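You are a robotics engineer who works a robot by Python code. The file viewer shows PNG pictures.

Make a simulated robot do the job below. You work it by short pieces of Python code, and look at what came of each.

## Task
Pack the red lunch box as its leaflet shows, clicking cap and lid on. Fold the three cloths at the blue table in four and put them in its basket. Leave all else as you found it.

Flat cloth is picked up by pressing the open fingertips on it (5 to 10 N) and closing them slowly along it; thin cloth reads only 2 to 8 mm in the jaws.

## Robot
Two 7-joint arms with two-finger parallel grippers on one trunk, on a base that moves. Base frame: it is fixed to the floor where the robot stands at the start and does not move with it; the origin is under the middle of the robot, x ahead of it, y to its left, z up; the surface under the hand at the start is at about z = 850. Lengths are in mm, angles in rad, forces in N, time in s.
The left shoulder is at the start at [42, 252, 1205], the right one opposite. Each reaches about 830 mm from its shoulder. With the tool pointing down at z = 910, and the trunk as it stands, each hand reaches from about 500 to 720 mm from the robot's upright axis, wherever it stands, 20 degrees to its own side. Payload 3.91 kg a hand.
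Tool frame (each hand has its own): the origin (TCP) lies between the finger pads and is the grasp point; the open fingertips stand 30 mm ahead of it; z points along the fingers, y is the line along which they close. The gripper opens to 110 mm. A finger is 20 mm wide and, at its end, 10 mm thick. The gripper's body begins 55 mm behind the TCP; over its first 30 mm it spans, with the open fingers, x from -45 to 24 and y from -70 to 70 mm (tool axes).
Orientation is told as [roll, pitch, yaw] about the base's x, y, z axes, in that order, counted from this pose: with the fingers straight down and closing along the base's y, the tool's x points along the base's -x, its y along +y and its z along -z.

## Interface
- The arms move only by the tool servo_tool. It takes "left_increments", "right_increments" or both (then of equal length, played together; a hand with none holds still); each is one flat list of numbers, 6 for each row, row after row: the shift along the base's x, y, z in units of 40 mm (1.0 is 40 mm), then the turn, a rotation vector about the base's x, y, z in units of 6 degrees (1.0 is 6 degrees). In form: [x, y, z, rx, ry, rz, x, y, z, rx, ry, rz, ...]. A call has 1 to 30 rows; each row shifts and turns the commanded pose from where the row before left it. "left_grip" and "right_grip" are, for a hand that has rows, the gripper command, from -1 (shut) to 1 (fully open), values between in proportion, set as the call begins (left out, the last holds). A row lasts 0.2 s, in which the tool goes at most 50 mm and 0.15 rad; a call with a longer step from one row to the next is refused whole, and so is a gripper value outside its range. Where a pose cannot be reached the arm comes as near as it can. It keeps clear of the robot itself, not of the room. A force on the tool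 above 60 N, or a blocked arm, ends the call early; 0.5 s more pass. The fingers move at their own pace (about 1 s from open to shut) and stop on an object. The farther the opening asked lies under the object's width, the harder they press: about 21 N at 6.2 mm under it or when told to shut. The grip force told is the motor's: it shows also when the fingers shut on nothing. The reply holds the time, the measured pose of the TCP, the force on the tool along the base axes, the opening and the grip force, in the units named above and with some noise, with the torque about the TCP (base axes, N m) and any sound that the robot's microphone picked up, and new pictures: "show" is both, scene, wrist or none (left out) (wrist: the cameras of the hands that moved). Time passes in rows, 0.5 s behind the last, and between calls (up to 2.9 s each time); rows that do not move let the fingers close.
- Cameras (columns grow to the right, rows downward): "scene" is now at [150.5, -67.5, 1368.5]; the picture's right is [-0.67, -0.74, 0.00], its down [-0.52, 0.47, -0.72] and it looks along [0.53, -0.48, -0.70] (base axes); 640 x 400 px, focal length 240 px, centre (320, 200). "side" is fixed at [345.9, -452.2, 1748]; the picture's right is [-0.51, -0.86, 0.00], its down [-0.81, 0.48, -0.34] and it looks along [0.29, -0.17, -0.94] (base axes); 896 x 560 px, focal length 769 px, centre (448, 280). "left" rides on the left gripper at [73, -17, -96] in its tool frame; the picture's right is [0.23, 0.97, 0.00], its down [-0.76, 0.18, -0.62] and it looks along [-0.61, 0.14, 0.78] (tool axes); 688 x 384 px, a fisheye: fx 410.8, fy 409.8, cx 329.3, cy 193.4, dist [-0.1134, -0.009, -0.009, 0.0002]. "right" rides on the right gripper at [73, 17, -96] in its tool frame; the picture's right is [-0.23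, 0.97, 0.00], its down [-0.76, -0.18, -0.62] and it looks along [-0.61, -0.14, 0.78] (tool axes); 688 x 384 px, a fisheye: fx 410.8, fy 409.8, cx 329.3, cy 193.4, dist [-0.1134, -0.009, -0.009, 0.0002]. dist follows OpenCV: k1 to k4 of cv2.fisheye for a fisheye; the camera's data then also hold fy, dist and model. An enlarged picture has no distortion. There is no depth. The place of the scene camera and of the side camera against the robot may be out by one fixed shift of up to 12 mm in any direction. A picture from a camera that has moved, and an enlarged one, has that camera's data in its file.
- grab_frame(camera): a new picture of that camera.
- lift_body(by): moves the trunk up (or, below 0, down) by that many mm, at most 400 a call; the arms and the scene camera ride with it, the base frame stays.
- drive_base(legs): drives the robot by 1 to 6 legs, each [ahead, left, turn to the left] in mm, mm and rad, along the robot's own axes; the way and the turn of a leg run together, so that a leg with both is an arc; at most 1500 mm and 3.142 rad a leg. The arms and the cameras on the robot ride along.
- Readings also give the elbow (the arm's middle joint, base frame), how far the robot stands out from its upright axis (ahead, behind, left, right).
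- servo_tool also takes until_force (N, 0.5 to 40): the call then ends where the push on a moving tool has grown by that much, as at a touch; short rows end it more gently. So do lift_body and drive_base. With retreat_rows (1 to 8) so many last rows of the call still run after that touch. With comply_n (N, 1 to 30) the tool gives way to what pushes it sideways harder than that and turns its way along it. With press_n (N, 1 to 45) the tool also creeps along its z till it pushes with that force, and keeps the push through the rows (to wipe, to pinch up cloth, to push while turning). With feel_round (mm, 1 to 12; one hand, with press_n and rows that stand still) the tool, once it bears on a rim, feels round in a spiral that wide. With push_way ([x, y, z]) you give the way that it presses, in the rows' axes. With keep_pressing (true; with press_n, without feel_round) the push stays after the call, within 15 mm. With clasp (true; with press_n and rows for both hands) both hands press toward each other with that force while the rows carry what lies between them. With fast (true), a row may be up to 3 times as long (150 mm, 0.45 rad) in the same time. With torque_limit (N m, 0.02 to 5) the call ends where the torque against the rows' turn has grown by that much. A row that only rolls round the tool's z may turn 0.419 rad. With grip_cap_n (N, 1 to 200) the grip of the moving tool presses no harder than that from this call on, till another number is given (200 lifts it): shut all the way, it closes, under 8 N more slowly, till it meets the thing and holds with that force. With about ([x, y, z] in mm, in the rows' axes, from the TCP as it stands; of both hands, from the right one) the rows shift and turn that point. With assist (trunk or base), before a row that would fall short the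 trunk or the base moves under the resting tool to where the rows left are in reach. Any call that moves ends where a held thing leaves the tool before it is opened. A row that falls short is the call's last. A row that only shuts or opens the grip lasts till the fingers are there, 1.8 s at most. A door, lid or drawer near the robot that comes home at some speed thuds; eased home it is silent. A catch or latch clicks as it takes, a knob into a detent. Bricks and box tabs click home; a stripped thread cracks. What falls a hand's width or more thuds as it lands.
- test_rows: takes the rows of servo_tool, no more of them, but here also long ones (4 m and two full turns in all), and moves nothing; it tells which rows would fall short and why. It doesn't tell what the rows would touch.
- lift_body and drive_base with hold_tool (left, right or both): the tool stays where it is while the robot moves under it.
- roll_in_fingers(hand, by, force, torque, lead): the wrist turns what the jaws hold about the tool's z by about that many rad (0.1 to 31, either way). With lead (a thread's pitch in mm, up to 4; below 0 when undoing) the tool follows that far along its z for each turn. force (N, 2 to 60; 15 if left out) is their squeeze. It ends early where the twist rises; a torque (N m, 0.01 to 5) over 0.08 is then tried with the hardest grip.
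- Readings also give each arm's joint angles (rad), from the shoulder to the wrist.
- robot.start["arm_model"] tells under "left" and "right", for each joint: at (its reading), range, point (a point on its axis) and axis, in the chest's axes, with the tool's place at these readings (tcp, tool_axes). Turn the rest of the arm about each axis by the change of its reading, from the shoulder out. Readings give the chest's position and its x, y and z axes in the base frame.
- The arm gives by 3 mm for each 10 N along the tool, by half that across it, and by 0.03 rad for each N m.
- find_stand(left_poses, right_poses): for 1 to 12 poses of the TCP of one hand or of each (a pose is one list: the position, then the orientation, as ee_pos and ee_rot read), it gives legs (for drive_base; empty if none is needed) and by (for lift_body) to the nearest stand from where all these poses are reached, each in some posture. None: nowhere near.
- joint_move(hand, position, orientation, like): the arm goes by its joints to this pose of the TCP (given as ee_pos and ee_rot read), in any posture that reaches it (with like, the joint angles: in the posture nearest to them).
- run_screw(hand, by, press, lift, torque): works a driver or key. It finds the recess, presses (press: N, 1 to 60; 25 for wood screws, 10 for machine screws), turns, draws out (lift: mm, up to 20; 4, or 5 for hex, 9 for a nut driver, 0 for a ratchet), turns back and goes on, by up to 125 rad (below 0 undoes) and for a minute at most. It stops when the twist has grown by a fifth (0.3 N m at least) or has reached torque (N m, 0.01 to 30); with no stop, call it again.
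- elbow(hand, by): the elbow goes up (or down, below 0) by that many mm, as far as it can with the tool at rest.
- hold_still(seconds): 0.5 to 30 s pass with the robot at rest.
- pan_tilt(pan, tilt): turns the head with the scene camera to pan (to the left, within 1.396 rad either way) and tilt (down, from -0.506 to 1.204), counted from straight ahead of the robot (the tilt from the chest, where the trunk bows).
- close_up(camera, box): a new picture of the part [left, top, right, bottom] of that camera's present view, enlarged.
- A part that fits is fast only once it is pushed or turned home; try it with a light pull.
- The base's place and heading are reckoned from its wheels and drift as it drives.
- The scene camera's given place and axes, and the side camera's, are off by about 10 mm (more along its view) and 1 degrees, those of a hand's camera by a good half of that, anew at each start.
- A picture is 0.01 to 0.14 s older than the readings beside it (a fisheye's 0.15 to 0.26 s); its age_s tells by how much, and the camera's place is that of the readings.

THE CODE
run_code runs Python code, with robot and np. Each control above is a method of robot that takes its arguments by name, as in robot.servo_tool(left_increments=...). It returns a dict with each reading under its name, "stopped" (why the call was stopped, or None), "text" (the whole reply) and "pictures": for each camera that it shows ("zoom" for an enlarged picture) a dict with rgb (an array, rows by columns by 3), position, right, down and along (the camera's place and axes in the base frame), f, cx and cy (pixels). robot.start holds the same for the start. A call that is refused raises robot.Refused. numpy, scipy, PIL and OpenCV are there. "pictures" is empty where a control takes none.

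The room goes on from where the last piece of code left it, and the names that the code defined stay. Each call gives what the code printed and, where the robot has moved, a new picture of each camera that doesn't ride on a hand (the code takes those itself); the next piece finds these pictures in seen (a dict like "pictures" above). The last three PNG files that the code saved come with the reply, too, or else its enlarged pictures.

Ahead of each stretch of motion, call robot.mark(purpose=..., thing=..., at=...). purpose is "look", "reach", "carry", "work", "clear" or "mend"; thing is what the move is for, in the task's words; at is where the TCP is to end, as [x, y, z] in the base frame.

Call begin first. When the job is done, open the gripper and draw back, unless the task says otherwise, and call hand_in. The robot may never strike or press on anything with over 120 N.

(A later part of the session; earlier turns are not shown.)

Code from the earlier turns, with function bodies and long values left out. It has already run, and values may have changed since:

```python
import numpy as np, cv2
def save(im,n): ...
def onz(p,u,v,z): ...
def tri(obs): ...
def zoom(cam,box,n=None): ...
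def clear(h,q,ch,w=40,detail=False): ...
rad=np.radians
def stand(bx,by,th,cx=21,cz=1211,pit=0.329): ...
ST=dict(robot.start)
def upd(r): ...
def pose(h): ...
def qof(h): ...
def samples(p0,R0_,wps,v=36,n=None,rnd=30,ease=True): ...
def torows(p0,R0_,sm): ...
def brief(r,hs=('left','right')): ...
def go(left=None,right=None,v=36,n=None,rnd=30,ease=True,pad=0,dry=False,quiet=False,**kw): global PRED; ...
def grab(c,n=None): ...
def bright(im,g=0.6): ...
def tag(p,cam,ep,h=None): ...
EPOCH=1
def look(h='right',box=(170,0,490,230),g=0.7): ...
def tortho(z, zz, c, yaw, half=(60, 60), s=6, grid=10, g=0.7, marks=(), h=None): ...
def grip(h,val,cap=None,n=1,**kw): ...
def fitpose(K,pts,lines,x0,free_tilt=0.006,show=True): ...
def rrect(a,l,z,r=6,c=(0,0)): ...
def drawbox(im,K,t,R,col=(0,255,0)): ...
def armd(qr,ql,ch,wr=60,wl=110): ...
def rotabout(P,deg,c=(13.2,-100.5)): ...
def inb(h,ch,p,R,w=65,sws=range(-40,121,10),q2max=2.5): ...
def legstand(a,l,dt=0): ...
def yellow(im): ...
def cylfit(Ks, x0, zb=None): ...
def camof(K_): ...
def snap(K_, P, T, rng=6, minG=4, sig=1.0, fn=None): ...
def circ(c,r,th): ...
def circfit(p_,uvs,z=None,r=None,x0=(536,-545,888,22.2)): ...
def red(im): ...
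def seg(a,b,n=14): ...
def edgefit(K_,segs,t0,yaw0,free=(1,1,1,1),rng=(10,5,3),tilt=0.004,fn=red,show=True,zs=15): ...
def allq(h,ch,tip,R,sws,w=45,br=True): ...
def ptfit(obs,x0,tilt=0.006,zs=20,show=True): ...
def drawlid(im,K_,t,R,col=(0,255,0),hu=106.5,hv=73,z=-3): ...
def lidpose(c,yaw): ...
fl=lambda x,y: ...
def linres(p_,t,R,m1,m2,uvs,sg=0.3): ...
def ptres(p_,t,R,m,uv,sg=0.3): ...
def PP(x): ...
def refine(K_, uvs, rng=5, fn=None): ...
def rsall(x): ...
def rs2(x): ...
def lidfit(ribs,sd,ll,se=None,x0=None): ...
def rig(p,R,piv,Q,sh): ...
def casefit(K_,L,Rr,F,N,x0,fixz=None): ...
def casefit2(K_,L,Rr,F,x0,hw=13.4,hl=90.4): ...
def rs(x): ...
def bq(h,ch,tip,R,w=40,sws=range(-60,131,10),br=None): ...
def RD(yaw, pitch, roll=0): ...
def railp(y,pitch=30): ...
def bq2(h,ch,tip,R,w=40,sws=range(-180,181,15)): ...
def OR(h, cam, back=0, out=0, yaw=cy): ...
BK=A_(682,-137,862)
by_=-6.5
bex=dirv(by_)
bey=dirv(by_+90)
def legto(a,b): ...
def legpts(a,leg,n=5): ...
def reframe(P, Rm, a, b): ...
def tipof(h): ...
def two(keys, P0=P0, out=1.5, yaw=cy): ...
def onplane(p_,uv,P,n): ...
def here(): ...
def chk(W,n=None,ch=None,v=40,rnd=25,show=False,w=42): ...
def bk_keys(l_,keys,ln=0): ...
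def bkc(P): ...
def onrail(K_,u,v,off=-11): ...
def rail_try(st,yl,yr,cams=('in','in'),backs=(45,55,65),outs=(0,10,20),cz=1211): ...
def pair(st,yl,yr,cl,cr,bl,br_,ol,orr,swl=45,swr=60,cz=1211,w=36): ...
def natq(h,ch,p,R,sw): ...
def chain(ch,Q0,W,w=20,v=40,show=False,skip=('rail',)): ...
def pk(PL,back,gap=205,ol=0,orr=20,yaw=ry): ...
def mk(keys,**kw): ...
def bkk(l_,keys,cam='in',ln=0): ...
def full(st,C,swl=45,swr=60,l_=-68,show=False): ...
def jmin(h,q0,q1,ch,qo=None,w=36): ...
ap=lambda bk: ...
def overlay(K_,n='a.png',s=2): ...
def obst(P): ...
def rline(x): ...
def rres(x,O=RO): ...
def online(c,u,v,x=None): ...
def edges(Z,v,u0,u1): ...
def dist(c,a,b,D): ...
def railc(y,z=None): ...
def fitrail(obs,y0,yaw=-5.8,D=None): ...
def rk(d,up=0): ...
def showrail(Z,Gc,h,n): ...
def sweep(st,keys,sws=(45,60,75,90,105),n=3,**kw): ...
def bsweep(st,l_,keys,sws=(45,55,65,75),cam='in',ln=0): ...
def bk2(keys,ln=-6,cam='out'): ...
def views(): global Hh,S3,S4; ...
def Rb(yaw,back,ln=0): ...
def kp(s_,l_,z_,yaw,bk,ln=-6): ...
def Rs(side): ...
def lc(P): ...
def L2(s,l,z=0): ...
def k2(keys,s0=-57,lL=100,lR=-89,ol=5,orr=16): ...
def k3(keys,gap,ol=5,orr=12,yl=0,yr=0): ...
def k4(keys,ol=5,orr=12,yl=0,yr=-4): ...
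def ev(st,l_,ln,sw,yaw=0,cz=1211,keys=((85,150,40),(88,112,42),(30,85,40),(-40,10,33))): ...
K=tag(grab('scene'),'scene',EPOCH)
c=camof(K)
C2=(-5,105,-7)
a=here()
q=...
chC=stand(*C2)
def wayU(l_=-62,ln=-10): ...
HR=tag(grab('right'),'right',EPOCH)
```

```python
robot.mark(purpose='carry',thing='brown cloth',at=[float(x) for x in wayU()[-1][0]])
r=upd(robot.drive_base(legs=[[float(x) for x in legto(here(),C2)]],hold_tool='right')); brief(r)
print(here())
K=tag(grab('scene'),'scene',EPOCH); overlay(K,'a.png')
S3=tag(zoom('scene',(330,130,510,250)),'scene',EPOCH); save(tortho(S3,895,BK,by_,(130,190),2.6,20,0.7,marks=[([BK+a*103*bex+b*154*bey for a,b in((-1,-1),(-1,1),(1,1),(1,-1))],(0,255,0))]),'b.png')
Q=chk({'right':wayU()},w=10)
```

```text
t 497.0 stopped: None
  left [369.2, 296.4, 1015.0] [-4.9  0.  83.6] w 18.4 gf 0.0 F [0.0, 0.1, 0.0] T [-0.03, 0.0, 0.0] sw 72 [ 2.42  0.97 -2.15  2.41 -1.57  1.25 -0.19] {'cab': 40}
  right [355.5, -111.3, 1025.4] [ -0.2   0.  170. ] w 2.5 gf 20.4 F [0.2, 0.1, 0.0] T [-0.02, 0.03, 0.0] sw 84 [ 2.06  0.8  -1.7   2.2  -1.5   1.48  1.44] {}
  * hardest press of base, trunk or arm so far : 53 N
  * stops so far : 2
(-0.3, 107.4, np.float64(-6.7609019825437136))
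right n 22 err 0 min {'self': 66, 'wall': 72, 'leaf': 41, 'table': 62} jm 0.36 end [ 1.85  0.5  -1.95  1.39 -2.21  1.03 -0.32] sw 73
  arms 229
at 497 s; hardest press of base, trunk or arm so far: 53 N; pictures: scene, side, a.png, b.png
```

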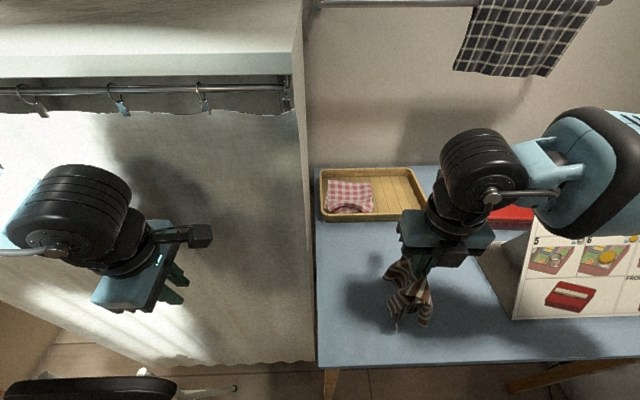

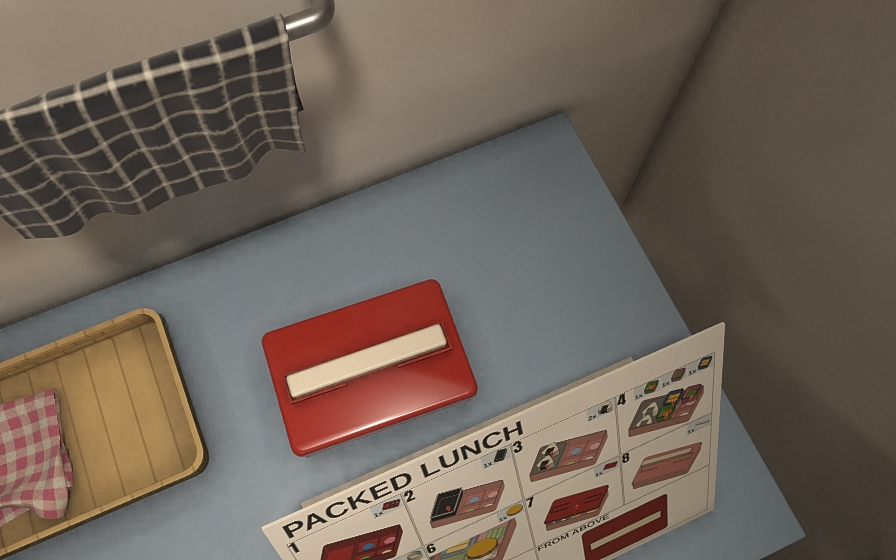

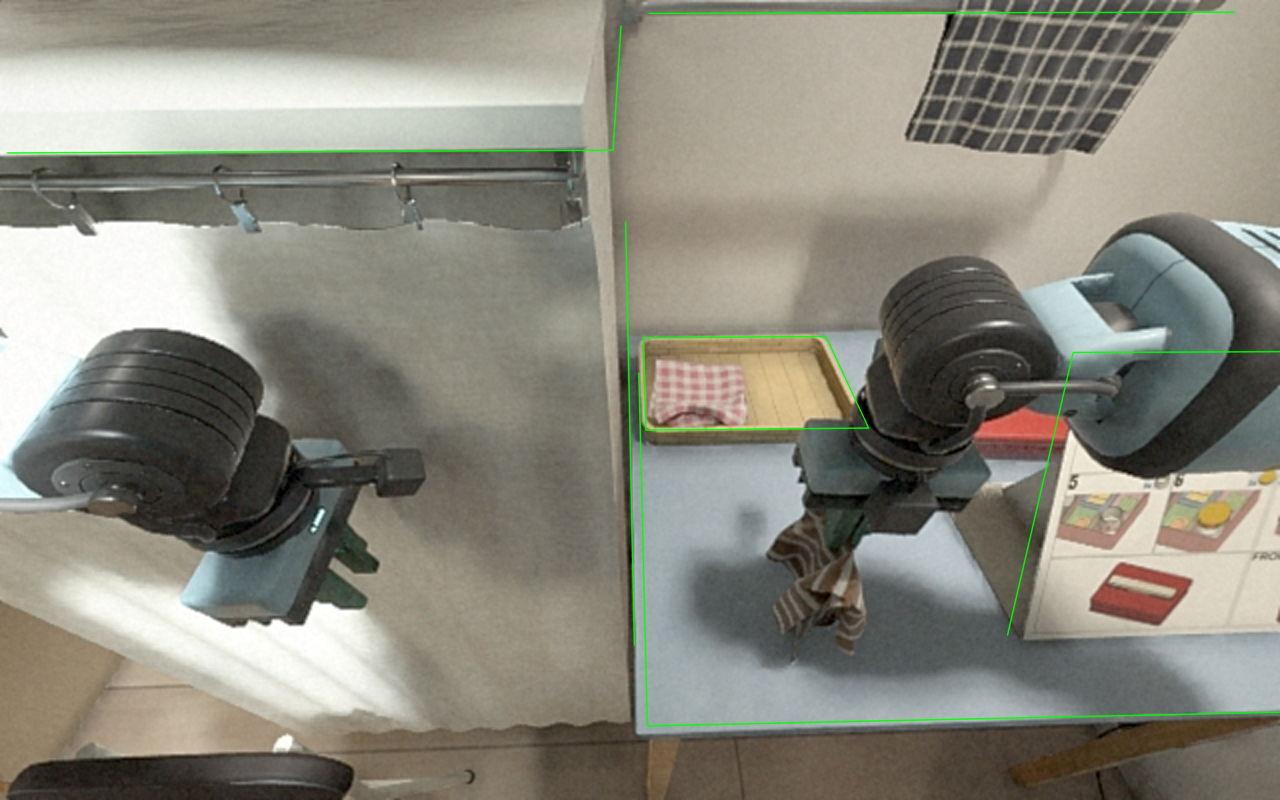

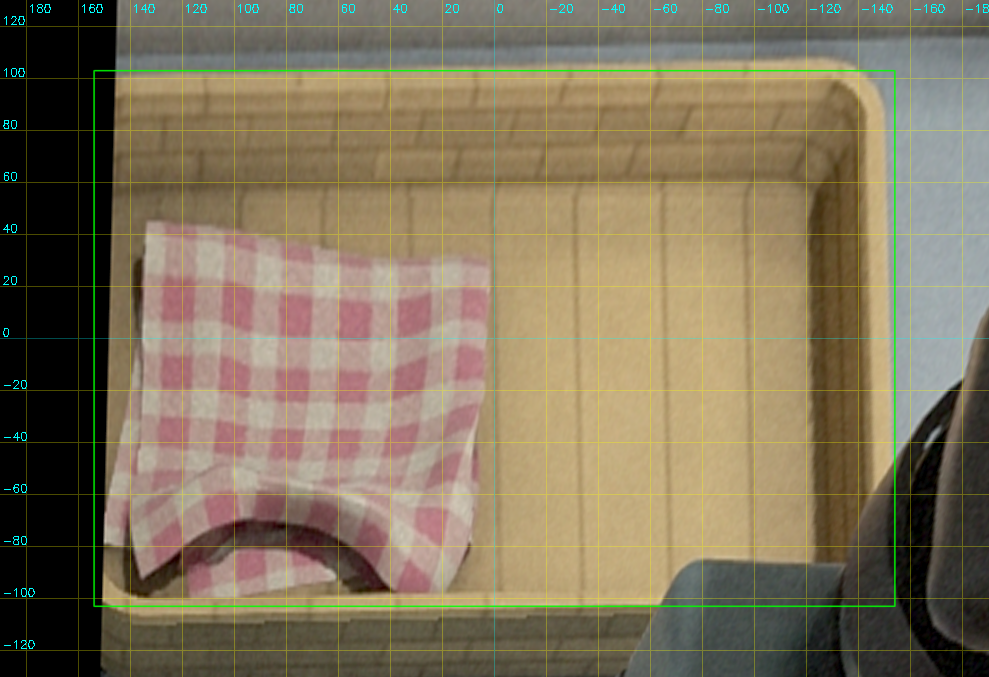

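```python
l_=-62; ln=-10
W1=[kp(-190,-20,185,210,8,-3),kp(-40,l_+3,190,262,27,ln),kp(92,l_,185,270,40,ln),kp(92,l_,152,270,42,ln)]
Q=chk({'right':W1},w=10)
r=go(right=W1,v=32)
views()
S3=tag(zoom('scene',(310,130,460,230)),'scene',EPOCH); save(bright(S3['rgb'],0.65),'a.png')
```

```text
right n 18 err 0 min {'dark': 74, 'self': 66, 'wall': 70} jm 0.36 end [ 1.94  0.26 -1.81  0.79 -2.    0.95 -0.75] sw 77
  arms 229
t 502.0 stopped: None
  right [747.5, -201.2, 1036.1] [  42.3   -7.5 -103.4] w 2.5 gf 21.5 F [-0.3, 0.9, 0.8] T [-0.05, 0.07, -0.08] sw 78 [ 1.93  0.25 -1.79  0.77 -2.01  0.96 -0.76] {'wall': 73, 'self': 67}
  * right joints allow a turn about the tool's z of : [4.014, -2.269]
  * hardest press of base, trunk or arm so far : 53 N
  * stops so far : 2
at 503 s; hardest press of base, trunk or arm so far: 53 N; pictures: scene, side, b.png, c.png, a.png
```

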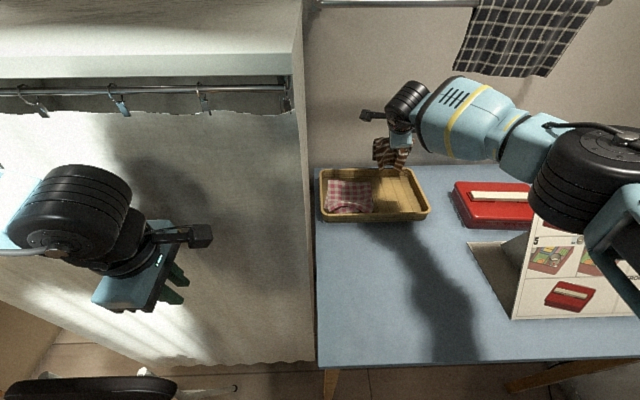

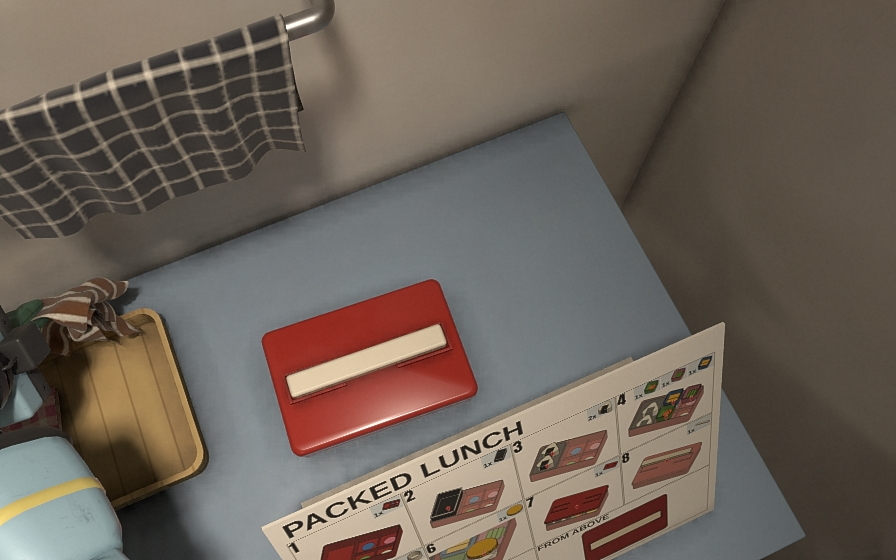

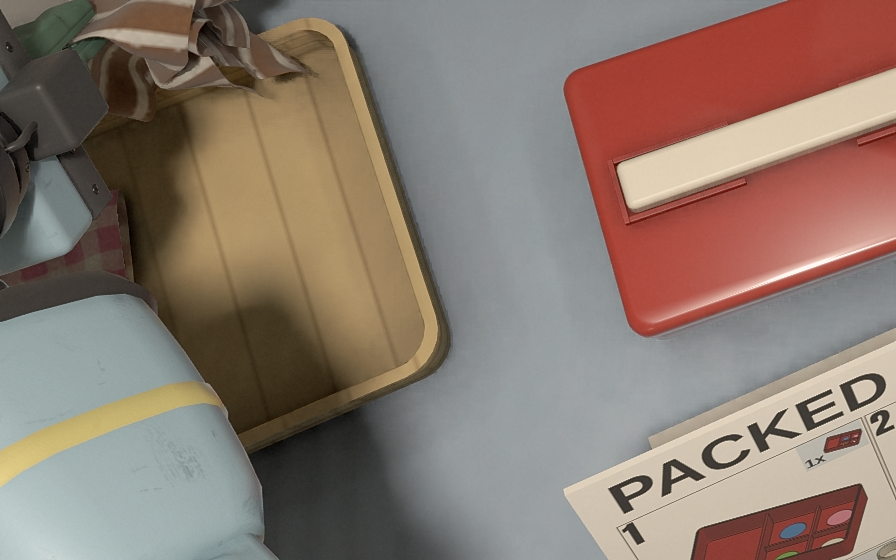

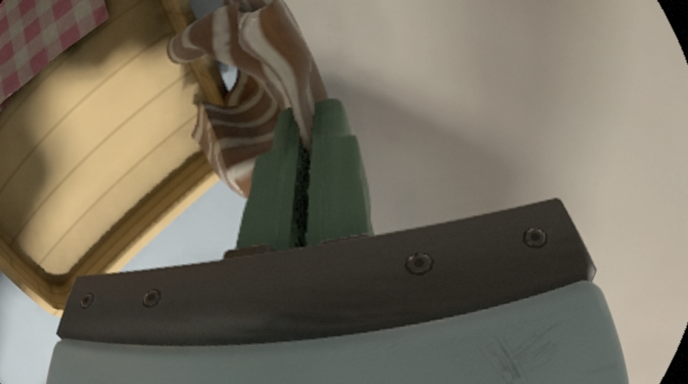

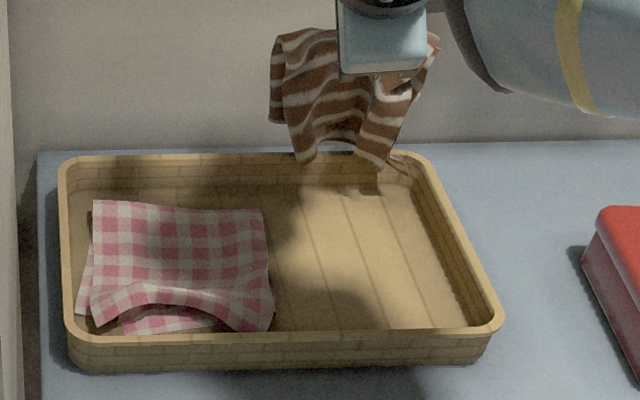

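```python
S3=tag(zoom('scene',(360,122,430,182)),'scene',EPOCH); save(cv2.resize(bright(S3['rgb'],0.55),None,fx=1.6,fy=1.6),'a.png')
S4=tag(zoom('side',(10,260,170,370)),'side',EPOCH); save(bright(S4['rgb'],0.65),'b.png')
Z=look('right',(130,0,390,220)); save(bright(Z['rgb'],0.55),'c.png')
```

```text
at 503 s; hardest press of base, trunk or arm so far: 53 N; pictures: a.png, b.png, c.png
```

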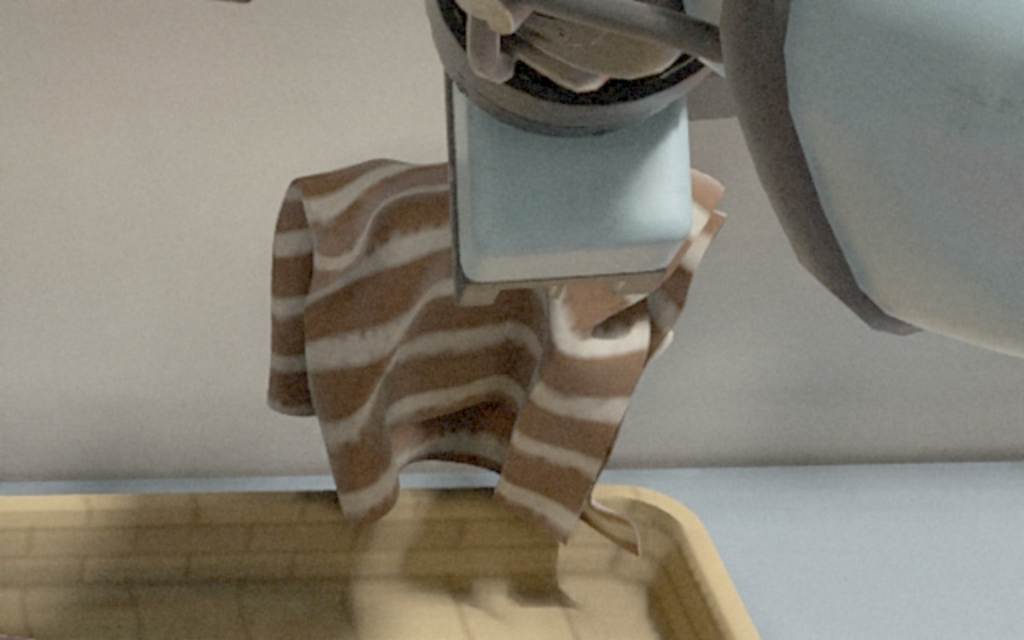

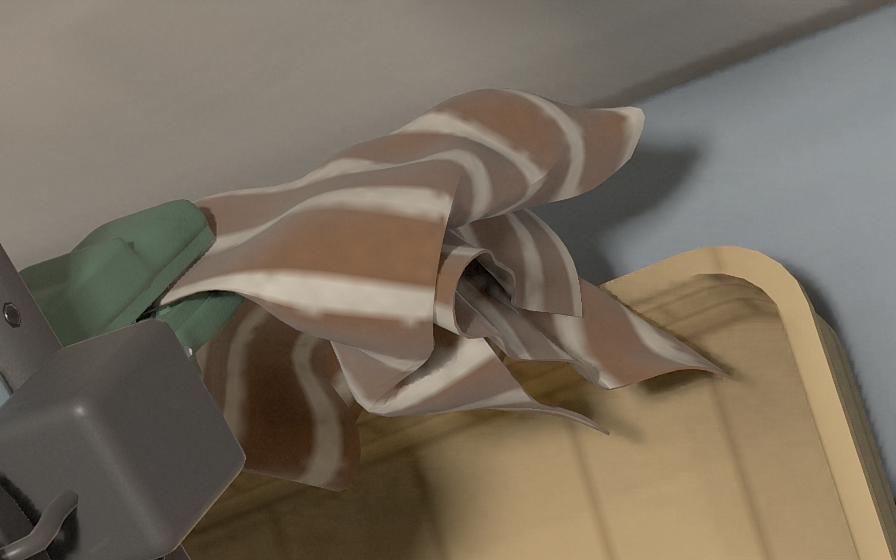

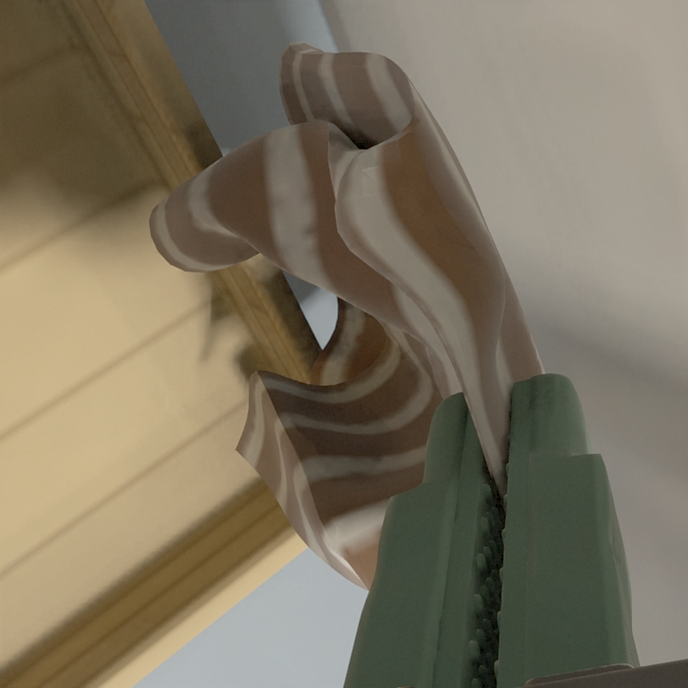

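```python
l_=-62; ln=-9
W2=[kp(112,l_,172,270,45,ln),kp(130,l_,165,270,48,ln),kp(130,l_,128,270,48,ln)]
W3=[kp(85,l_,120,270,48,ln),kp(42,l_,98,270,46,ln),kp(12,l_,62,270,42,ln)]
Q=chk({'right':W2+W3+[kp(-40,l_,10,270,33,ln)]},w=10,rnd=12)
print(min(q[3] for q in Q['right']))
sm=samples(*pose('right'),W2+W3,20,None,12); print(robot.test_rows(right_increments=torows(*pose('right'),sm))['text'])
```

```text
right n 9 err 0 min {'wall': 36, 'self': 52, 'leaf': 38, 'table': 62} jm 0.43 end [ 1.84  0.51 -1.94  1.39 -2.2   1.01 -0.33] sw 73
  arms 325
0.46417312489192764
every row is in reach
at 503 s; hardest press of base, trunk or arm so far: 53 N; pictures: scene, side
```

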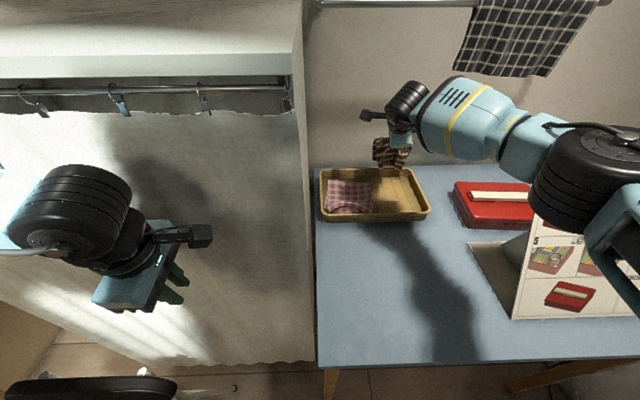

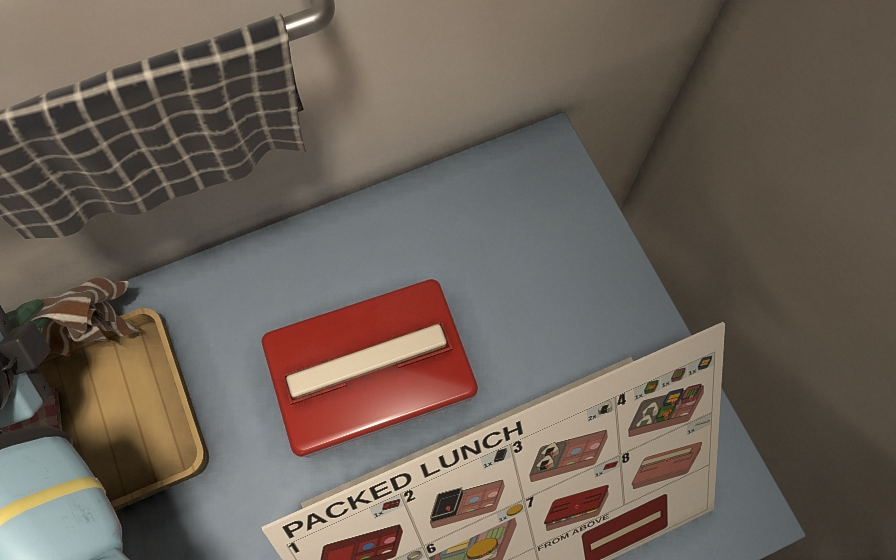

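```python
r=go(right=W2,v=20,rnd=12)
def views2():
    global S3,S4,Z
    S3=tag(zoom('scene',(335,130,445,220)),'scene',EPOCH); save(cv2.resize(bright(S3['rgb'],0.55),None,fx=1.6,fy=1.6),'a.png')
    S4=tag(zoom('side',(0,240,260,480)),'side',EPOCH); save(bright(S4['rgb'],0.65),'b.png')
    Z=tag(grab('right'),'right',EPOCH); save(cv2.resize(bright(Z['rgb'],0.55),None,fx=1.5,fy=1.5),'c.png')
views2()
```

```text
t 504.2 stopped: None
  right [782.4, -207.0, 1009.6] [  48.4   -6.  -102.9] w 2.5 gf 20.9 F [-0.4, 1.0, 0.7] T [-0.06, 0.07, -0.09] sw 80 [ 1.83  0.1  -1.76  0.43 -2.01  0.74 -0.89] {'wall': 39, 'self': 51}
  * right joints allow a turn about the tool's z of : [4.014, -2.094]
  * hardest press of base, trunk or arm so far : 53 N
  * stops so far : 2
at 505 s; hardest press of base, trunk or arm so far: 53 N; pictures: scene, side, a.png, b.png, c.png
```

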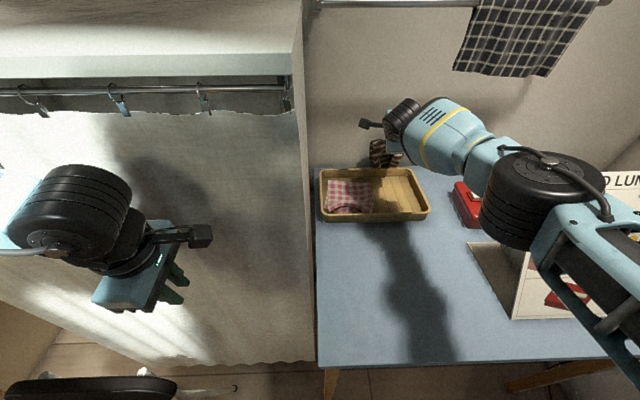

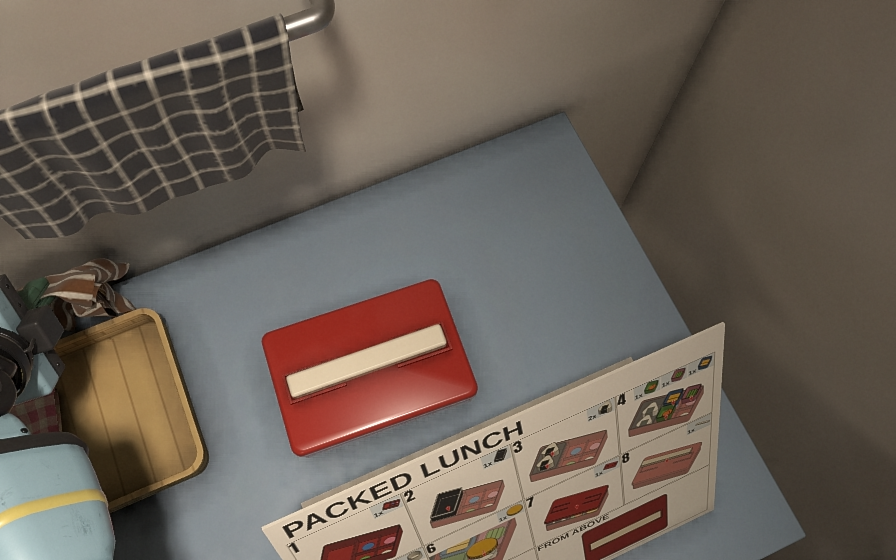

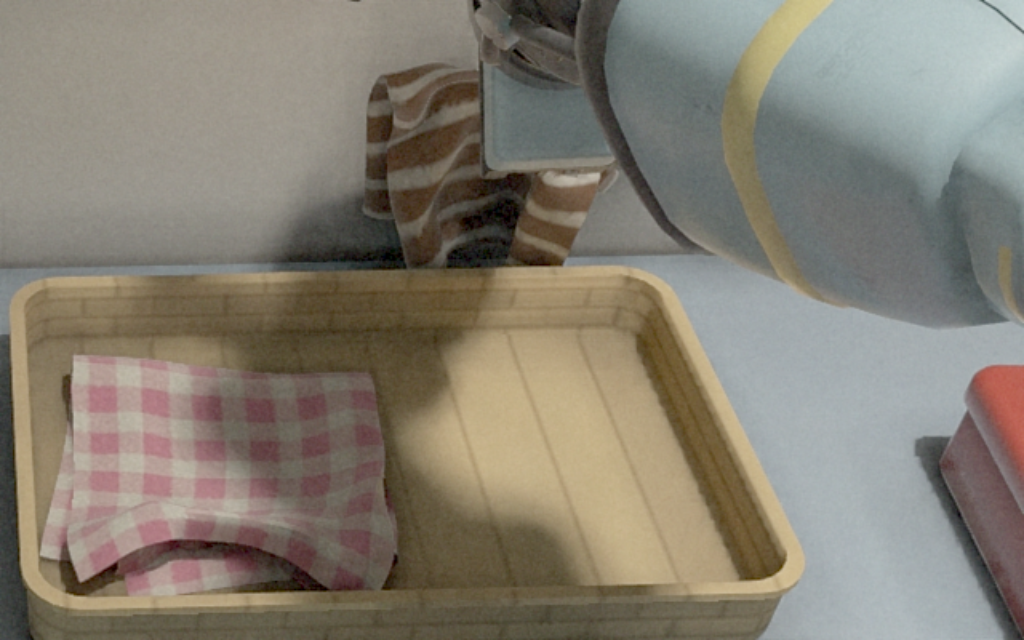

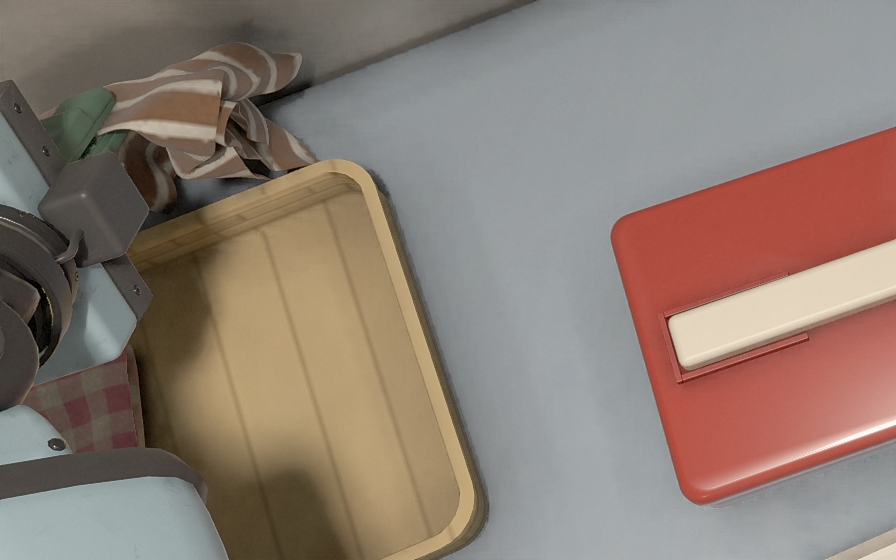

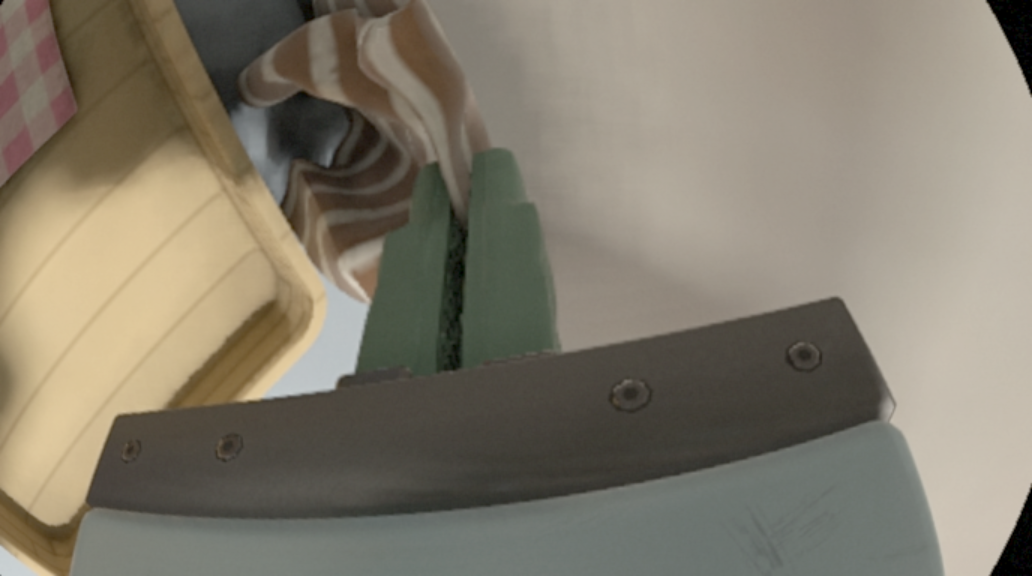

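```python
W3=[kp(85,l_,112,270,48,ln),kp(50,l_,92,270,46,ln),kp(22,l_,60,270,44,ln)]
r=go(right=W3,v=16,rnd=20)
views2()
```

```text
t 507.2 stopped: None
  right [677.2, -194.5, 943.6] [  44.3   -6.5 -103.1] w 2.5 gf 20.8 F [-0.4, 0.9, 0.7] T [-0.06, 0.06, -0.08] sw 73 [ 1.87  0.46 -1.93  1.26 -2.32  0.93 -0.29] {'leaf': 43}
  * right joints allow a turn about the tool's z of : [3.84, -2.967]
  * hardest press of base, trunk or arm so far : 53 N
  * stops so far : 2
at 507 s; hardest press of base, trunk or arm so far: 53 N; pictures: scene, side, a.png, b.png, c.png
```

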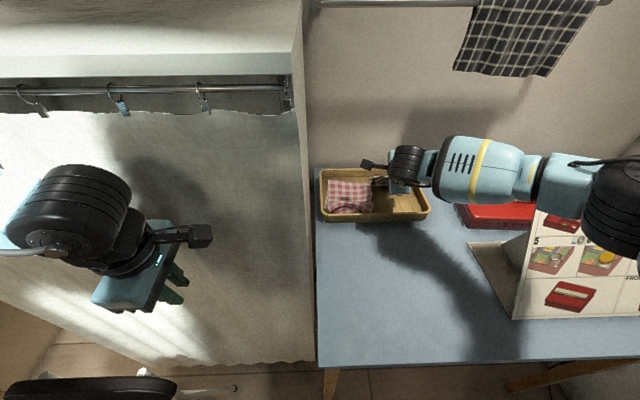

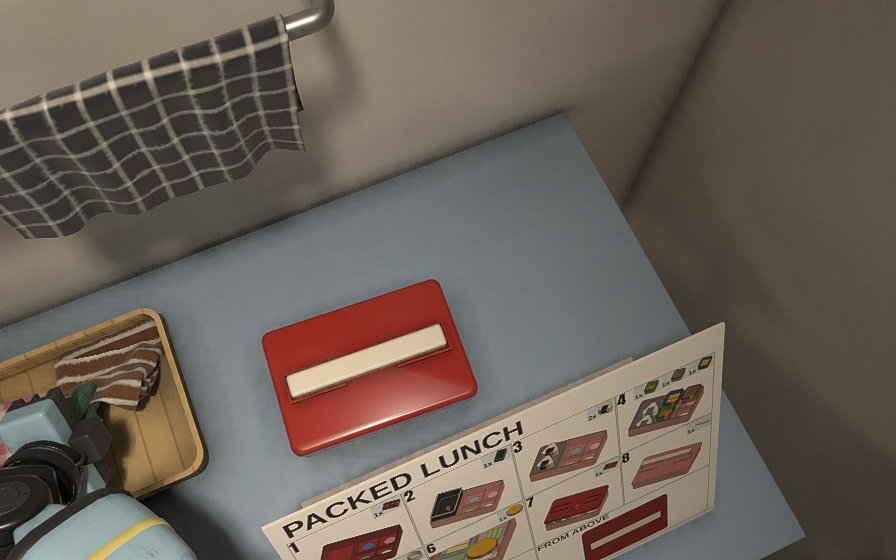

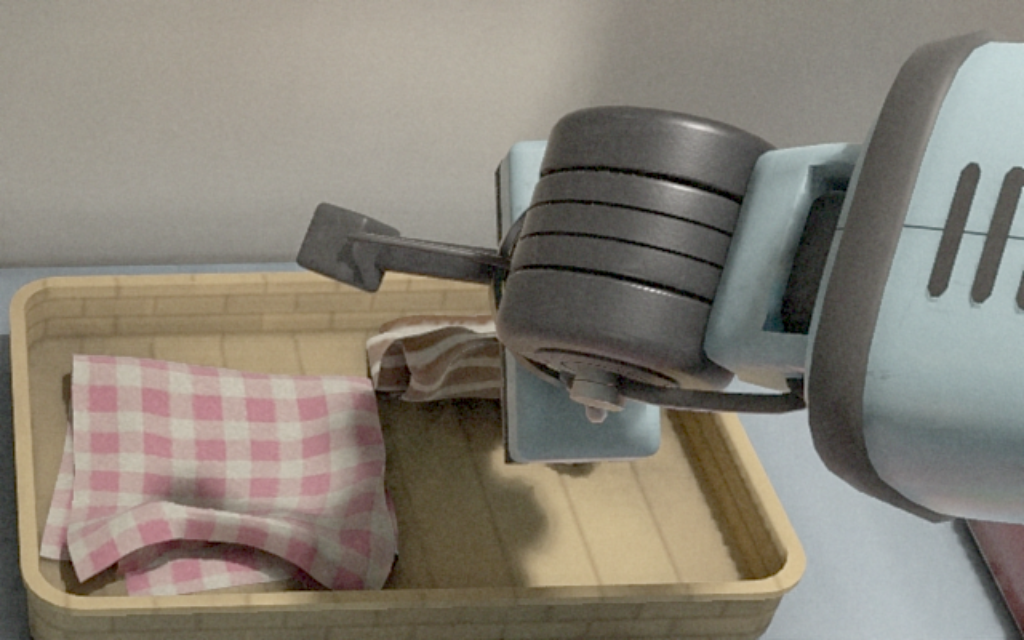

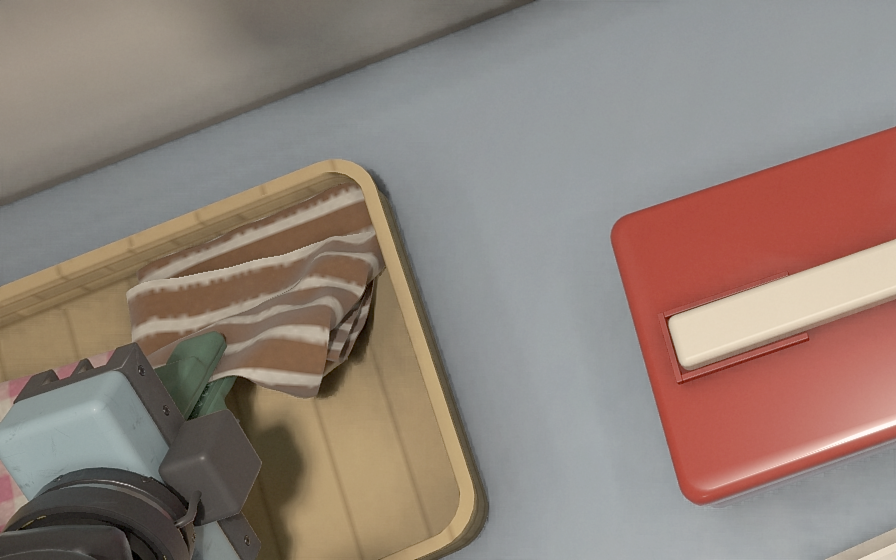

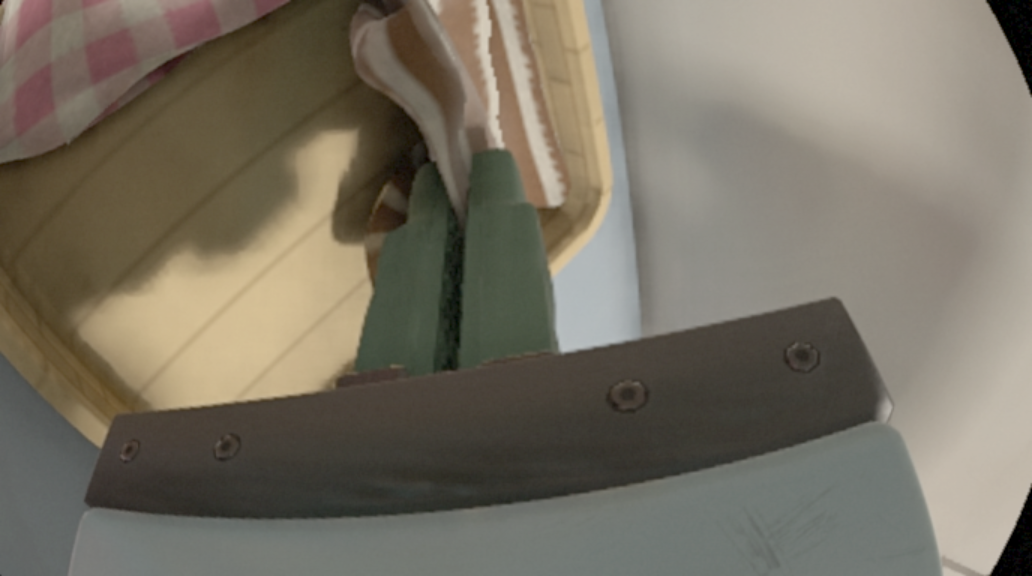

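```python
W4=[kp(-12,-60,28,270,40,-7),kp(-40,-59,11,270,36,-6)]
Q=chk({'right':W4},w=22,rnd=12)
r=go(right=W4,v=16,rnd=20,until_force=5)
views2()
```

```text
right n 4 err 0 min {'leaf': 33, 'table': 58} jm 0.55 end [ 1.84  0.55 -1.95  1.44 -2.27  0.95 -0.28] sw 73
  arms 329
t 510.8 stopped: None
  right [618.2, -185.5, 897.2] [ 36.2  -4.6 -99.6] w 2.5 gf 20.6 F [-0.3, 0.7, 0.8] T [-0.05, 0.02, -0.05] sw 74 [ 1.83  0.55 -1.93  1.44 -2.28  0.95 -0.29] {'leaf': 32, 'table': 58}
  * right joints allow a turn about the tool's z of : [3.84, -2.967]
  * hardest press of base, trunk or arm so far : 53 N
  * stops so far : 2
at 511 s; hardest press of base, trunk or arm so far: 53 N; pictures: scene, side, a.png, b.png, c.png
```

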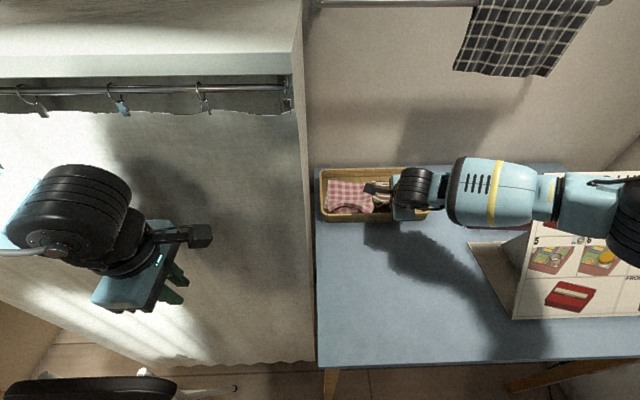

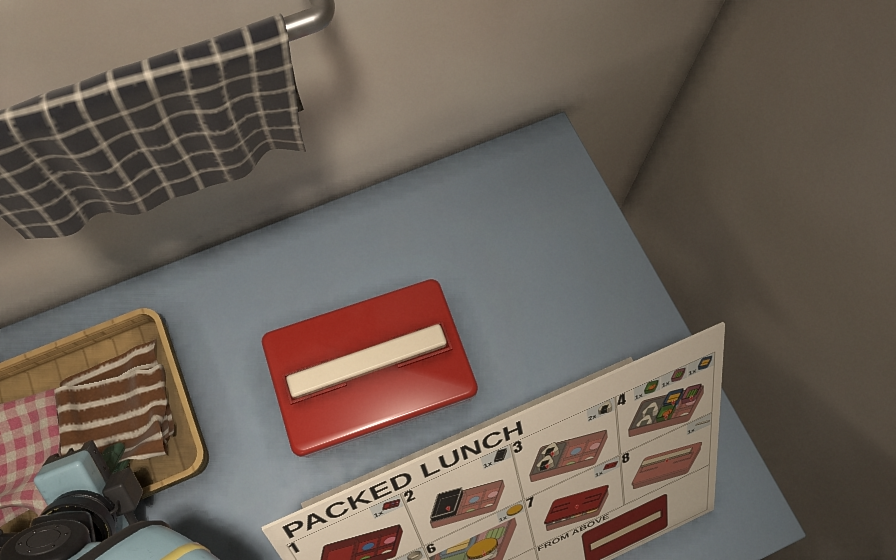

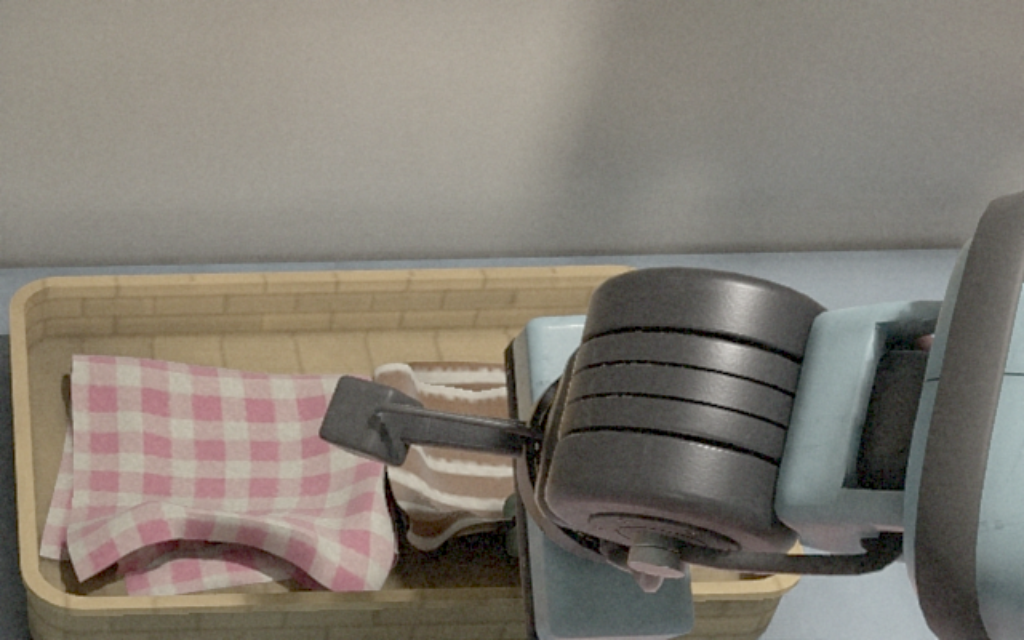

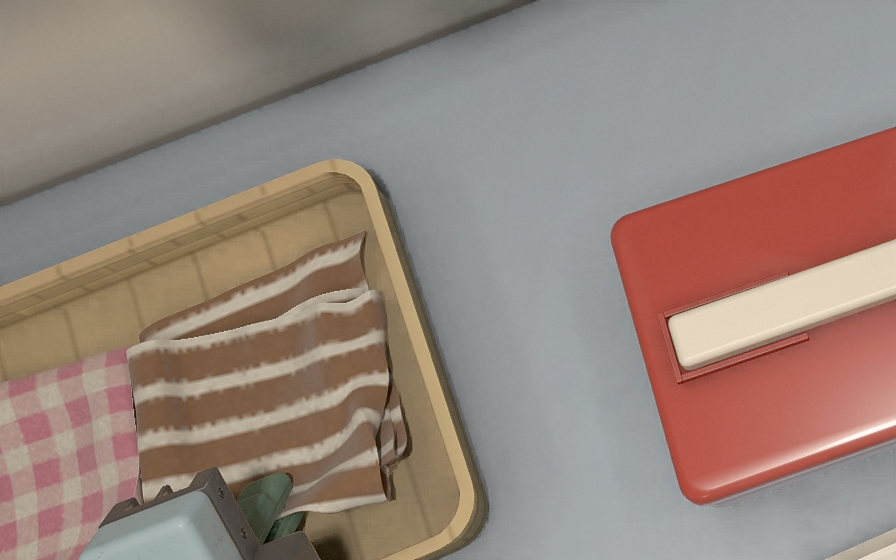

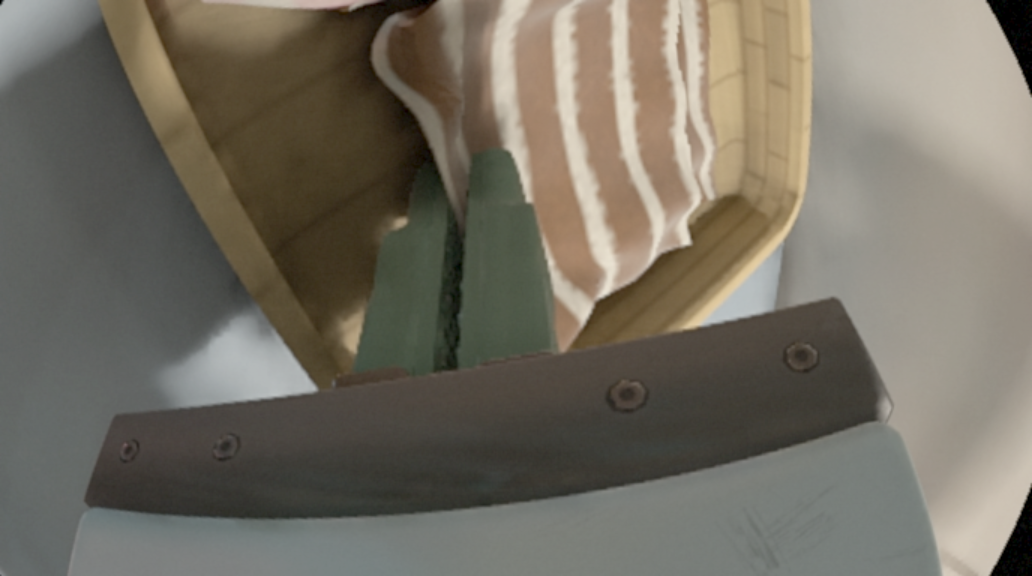

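```python
W5=[kp(-68,-57,46,270,36,-6),kp(-120,-55,150,270,36,-6)]
robot.mark(purpose='clear',thing='brown cloth',at=[float(x) for x in W5[-1][0]])
grip('right',18/55-1,200)
r=go(right=W5,v=24,rnd=20)
views2()
```

```text
t 511.5 stopped: None
  right [618.4, -185.5, 897.5] [ 36.2  -4.5 -99.7] w 17.5 gf 0.1 F [0.1, 0.3, 1.4] T [-0.05, 0.01, -0.04] sw 74 [ 1.83  0.55 -1.93  1.44 -2.28  0.95 -0.29] {'leaf': 32, 'table': 59}
  * left_mean force : [-0.15, 0.0, 0.0]
  * right_mean force : [-0.09, 0.58, 1.01]
  * right joints allow a turn about the tool's z of : [3.84, -2.967]
  * hardest press of base, trunk or arm so far : 53 N
  * stops so far : 2
t 513.7 stopped: None
  right [538.8, -173.1, 1035.7] [  36.    -5.  -100.1] w 17.7 gf 0.0 F [-0.2, 0.6, 0.6] T [-0.07, 0.03, -0.05] sw 77 [ 2.11  0.74 -1.88  1.91 -2.12  1.25 -0.23] {}
  * right joints allow a turn about the tool's z of : [4.014, -2.967]
  * hardest press of base, trunk or arm so far : 53 N
  * stops so far : 2
at 514 s; hardest press of base, trunk or arm so far: 53 N; pictures: scene, side, a.png, b.png, c.png
```

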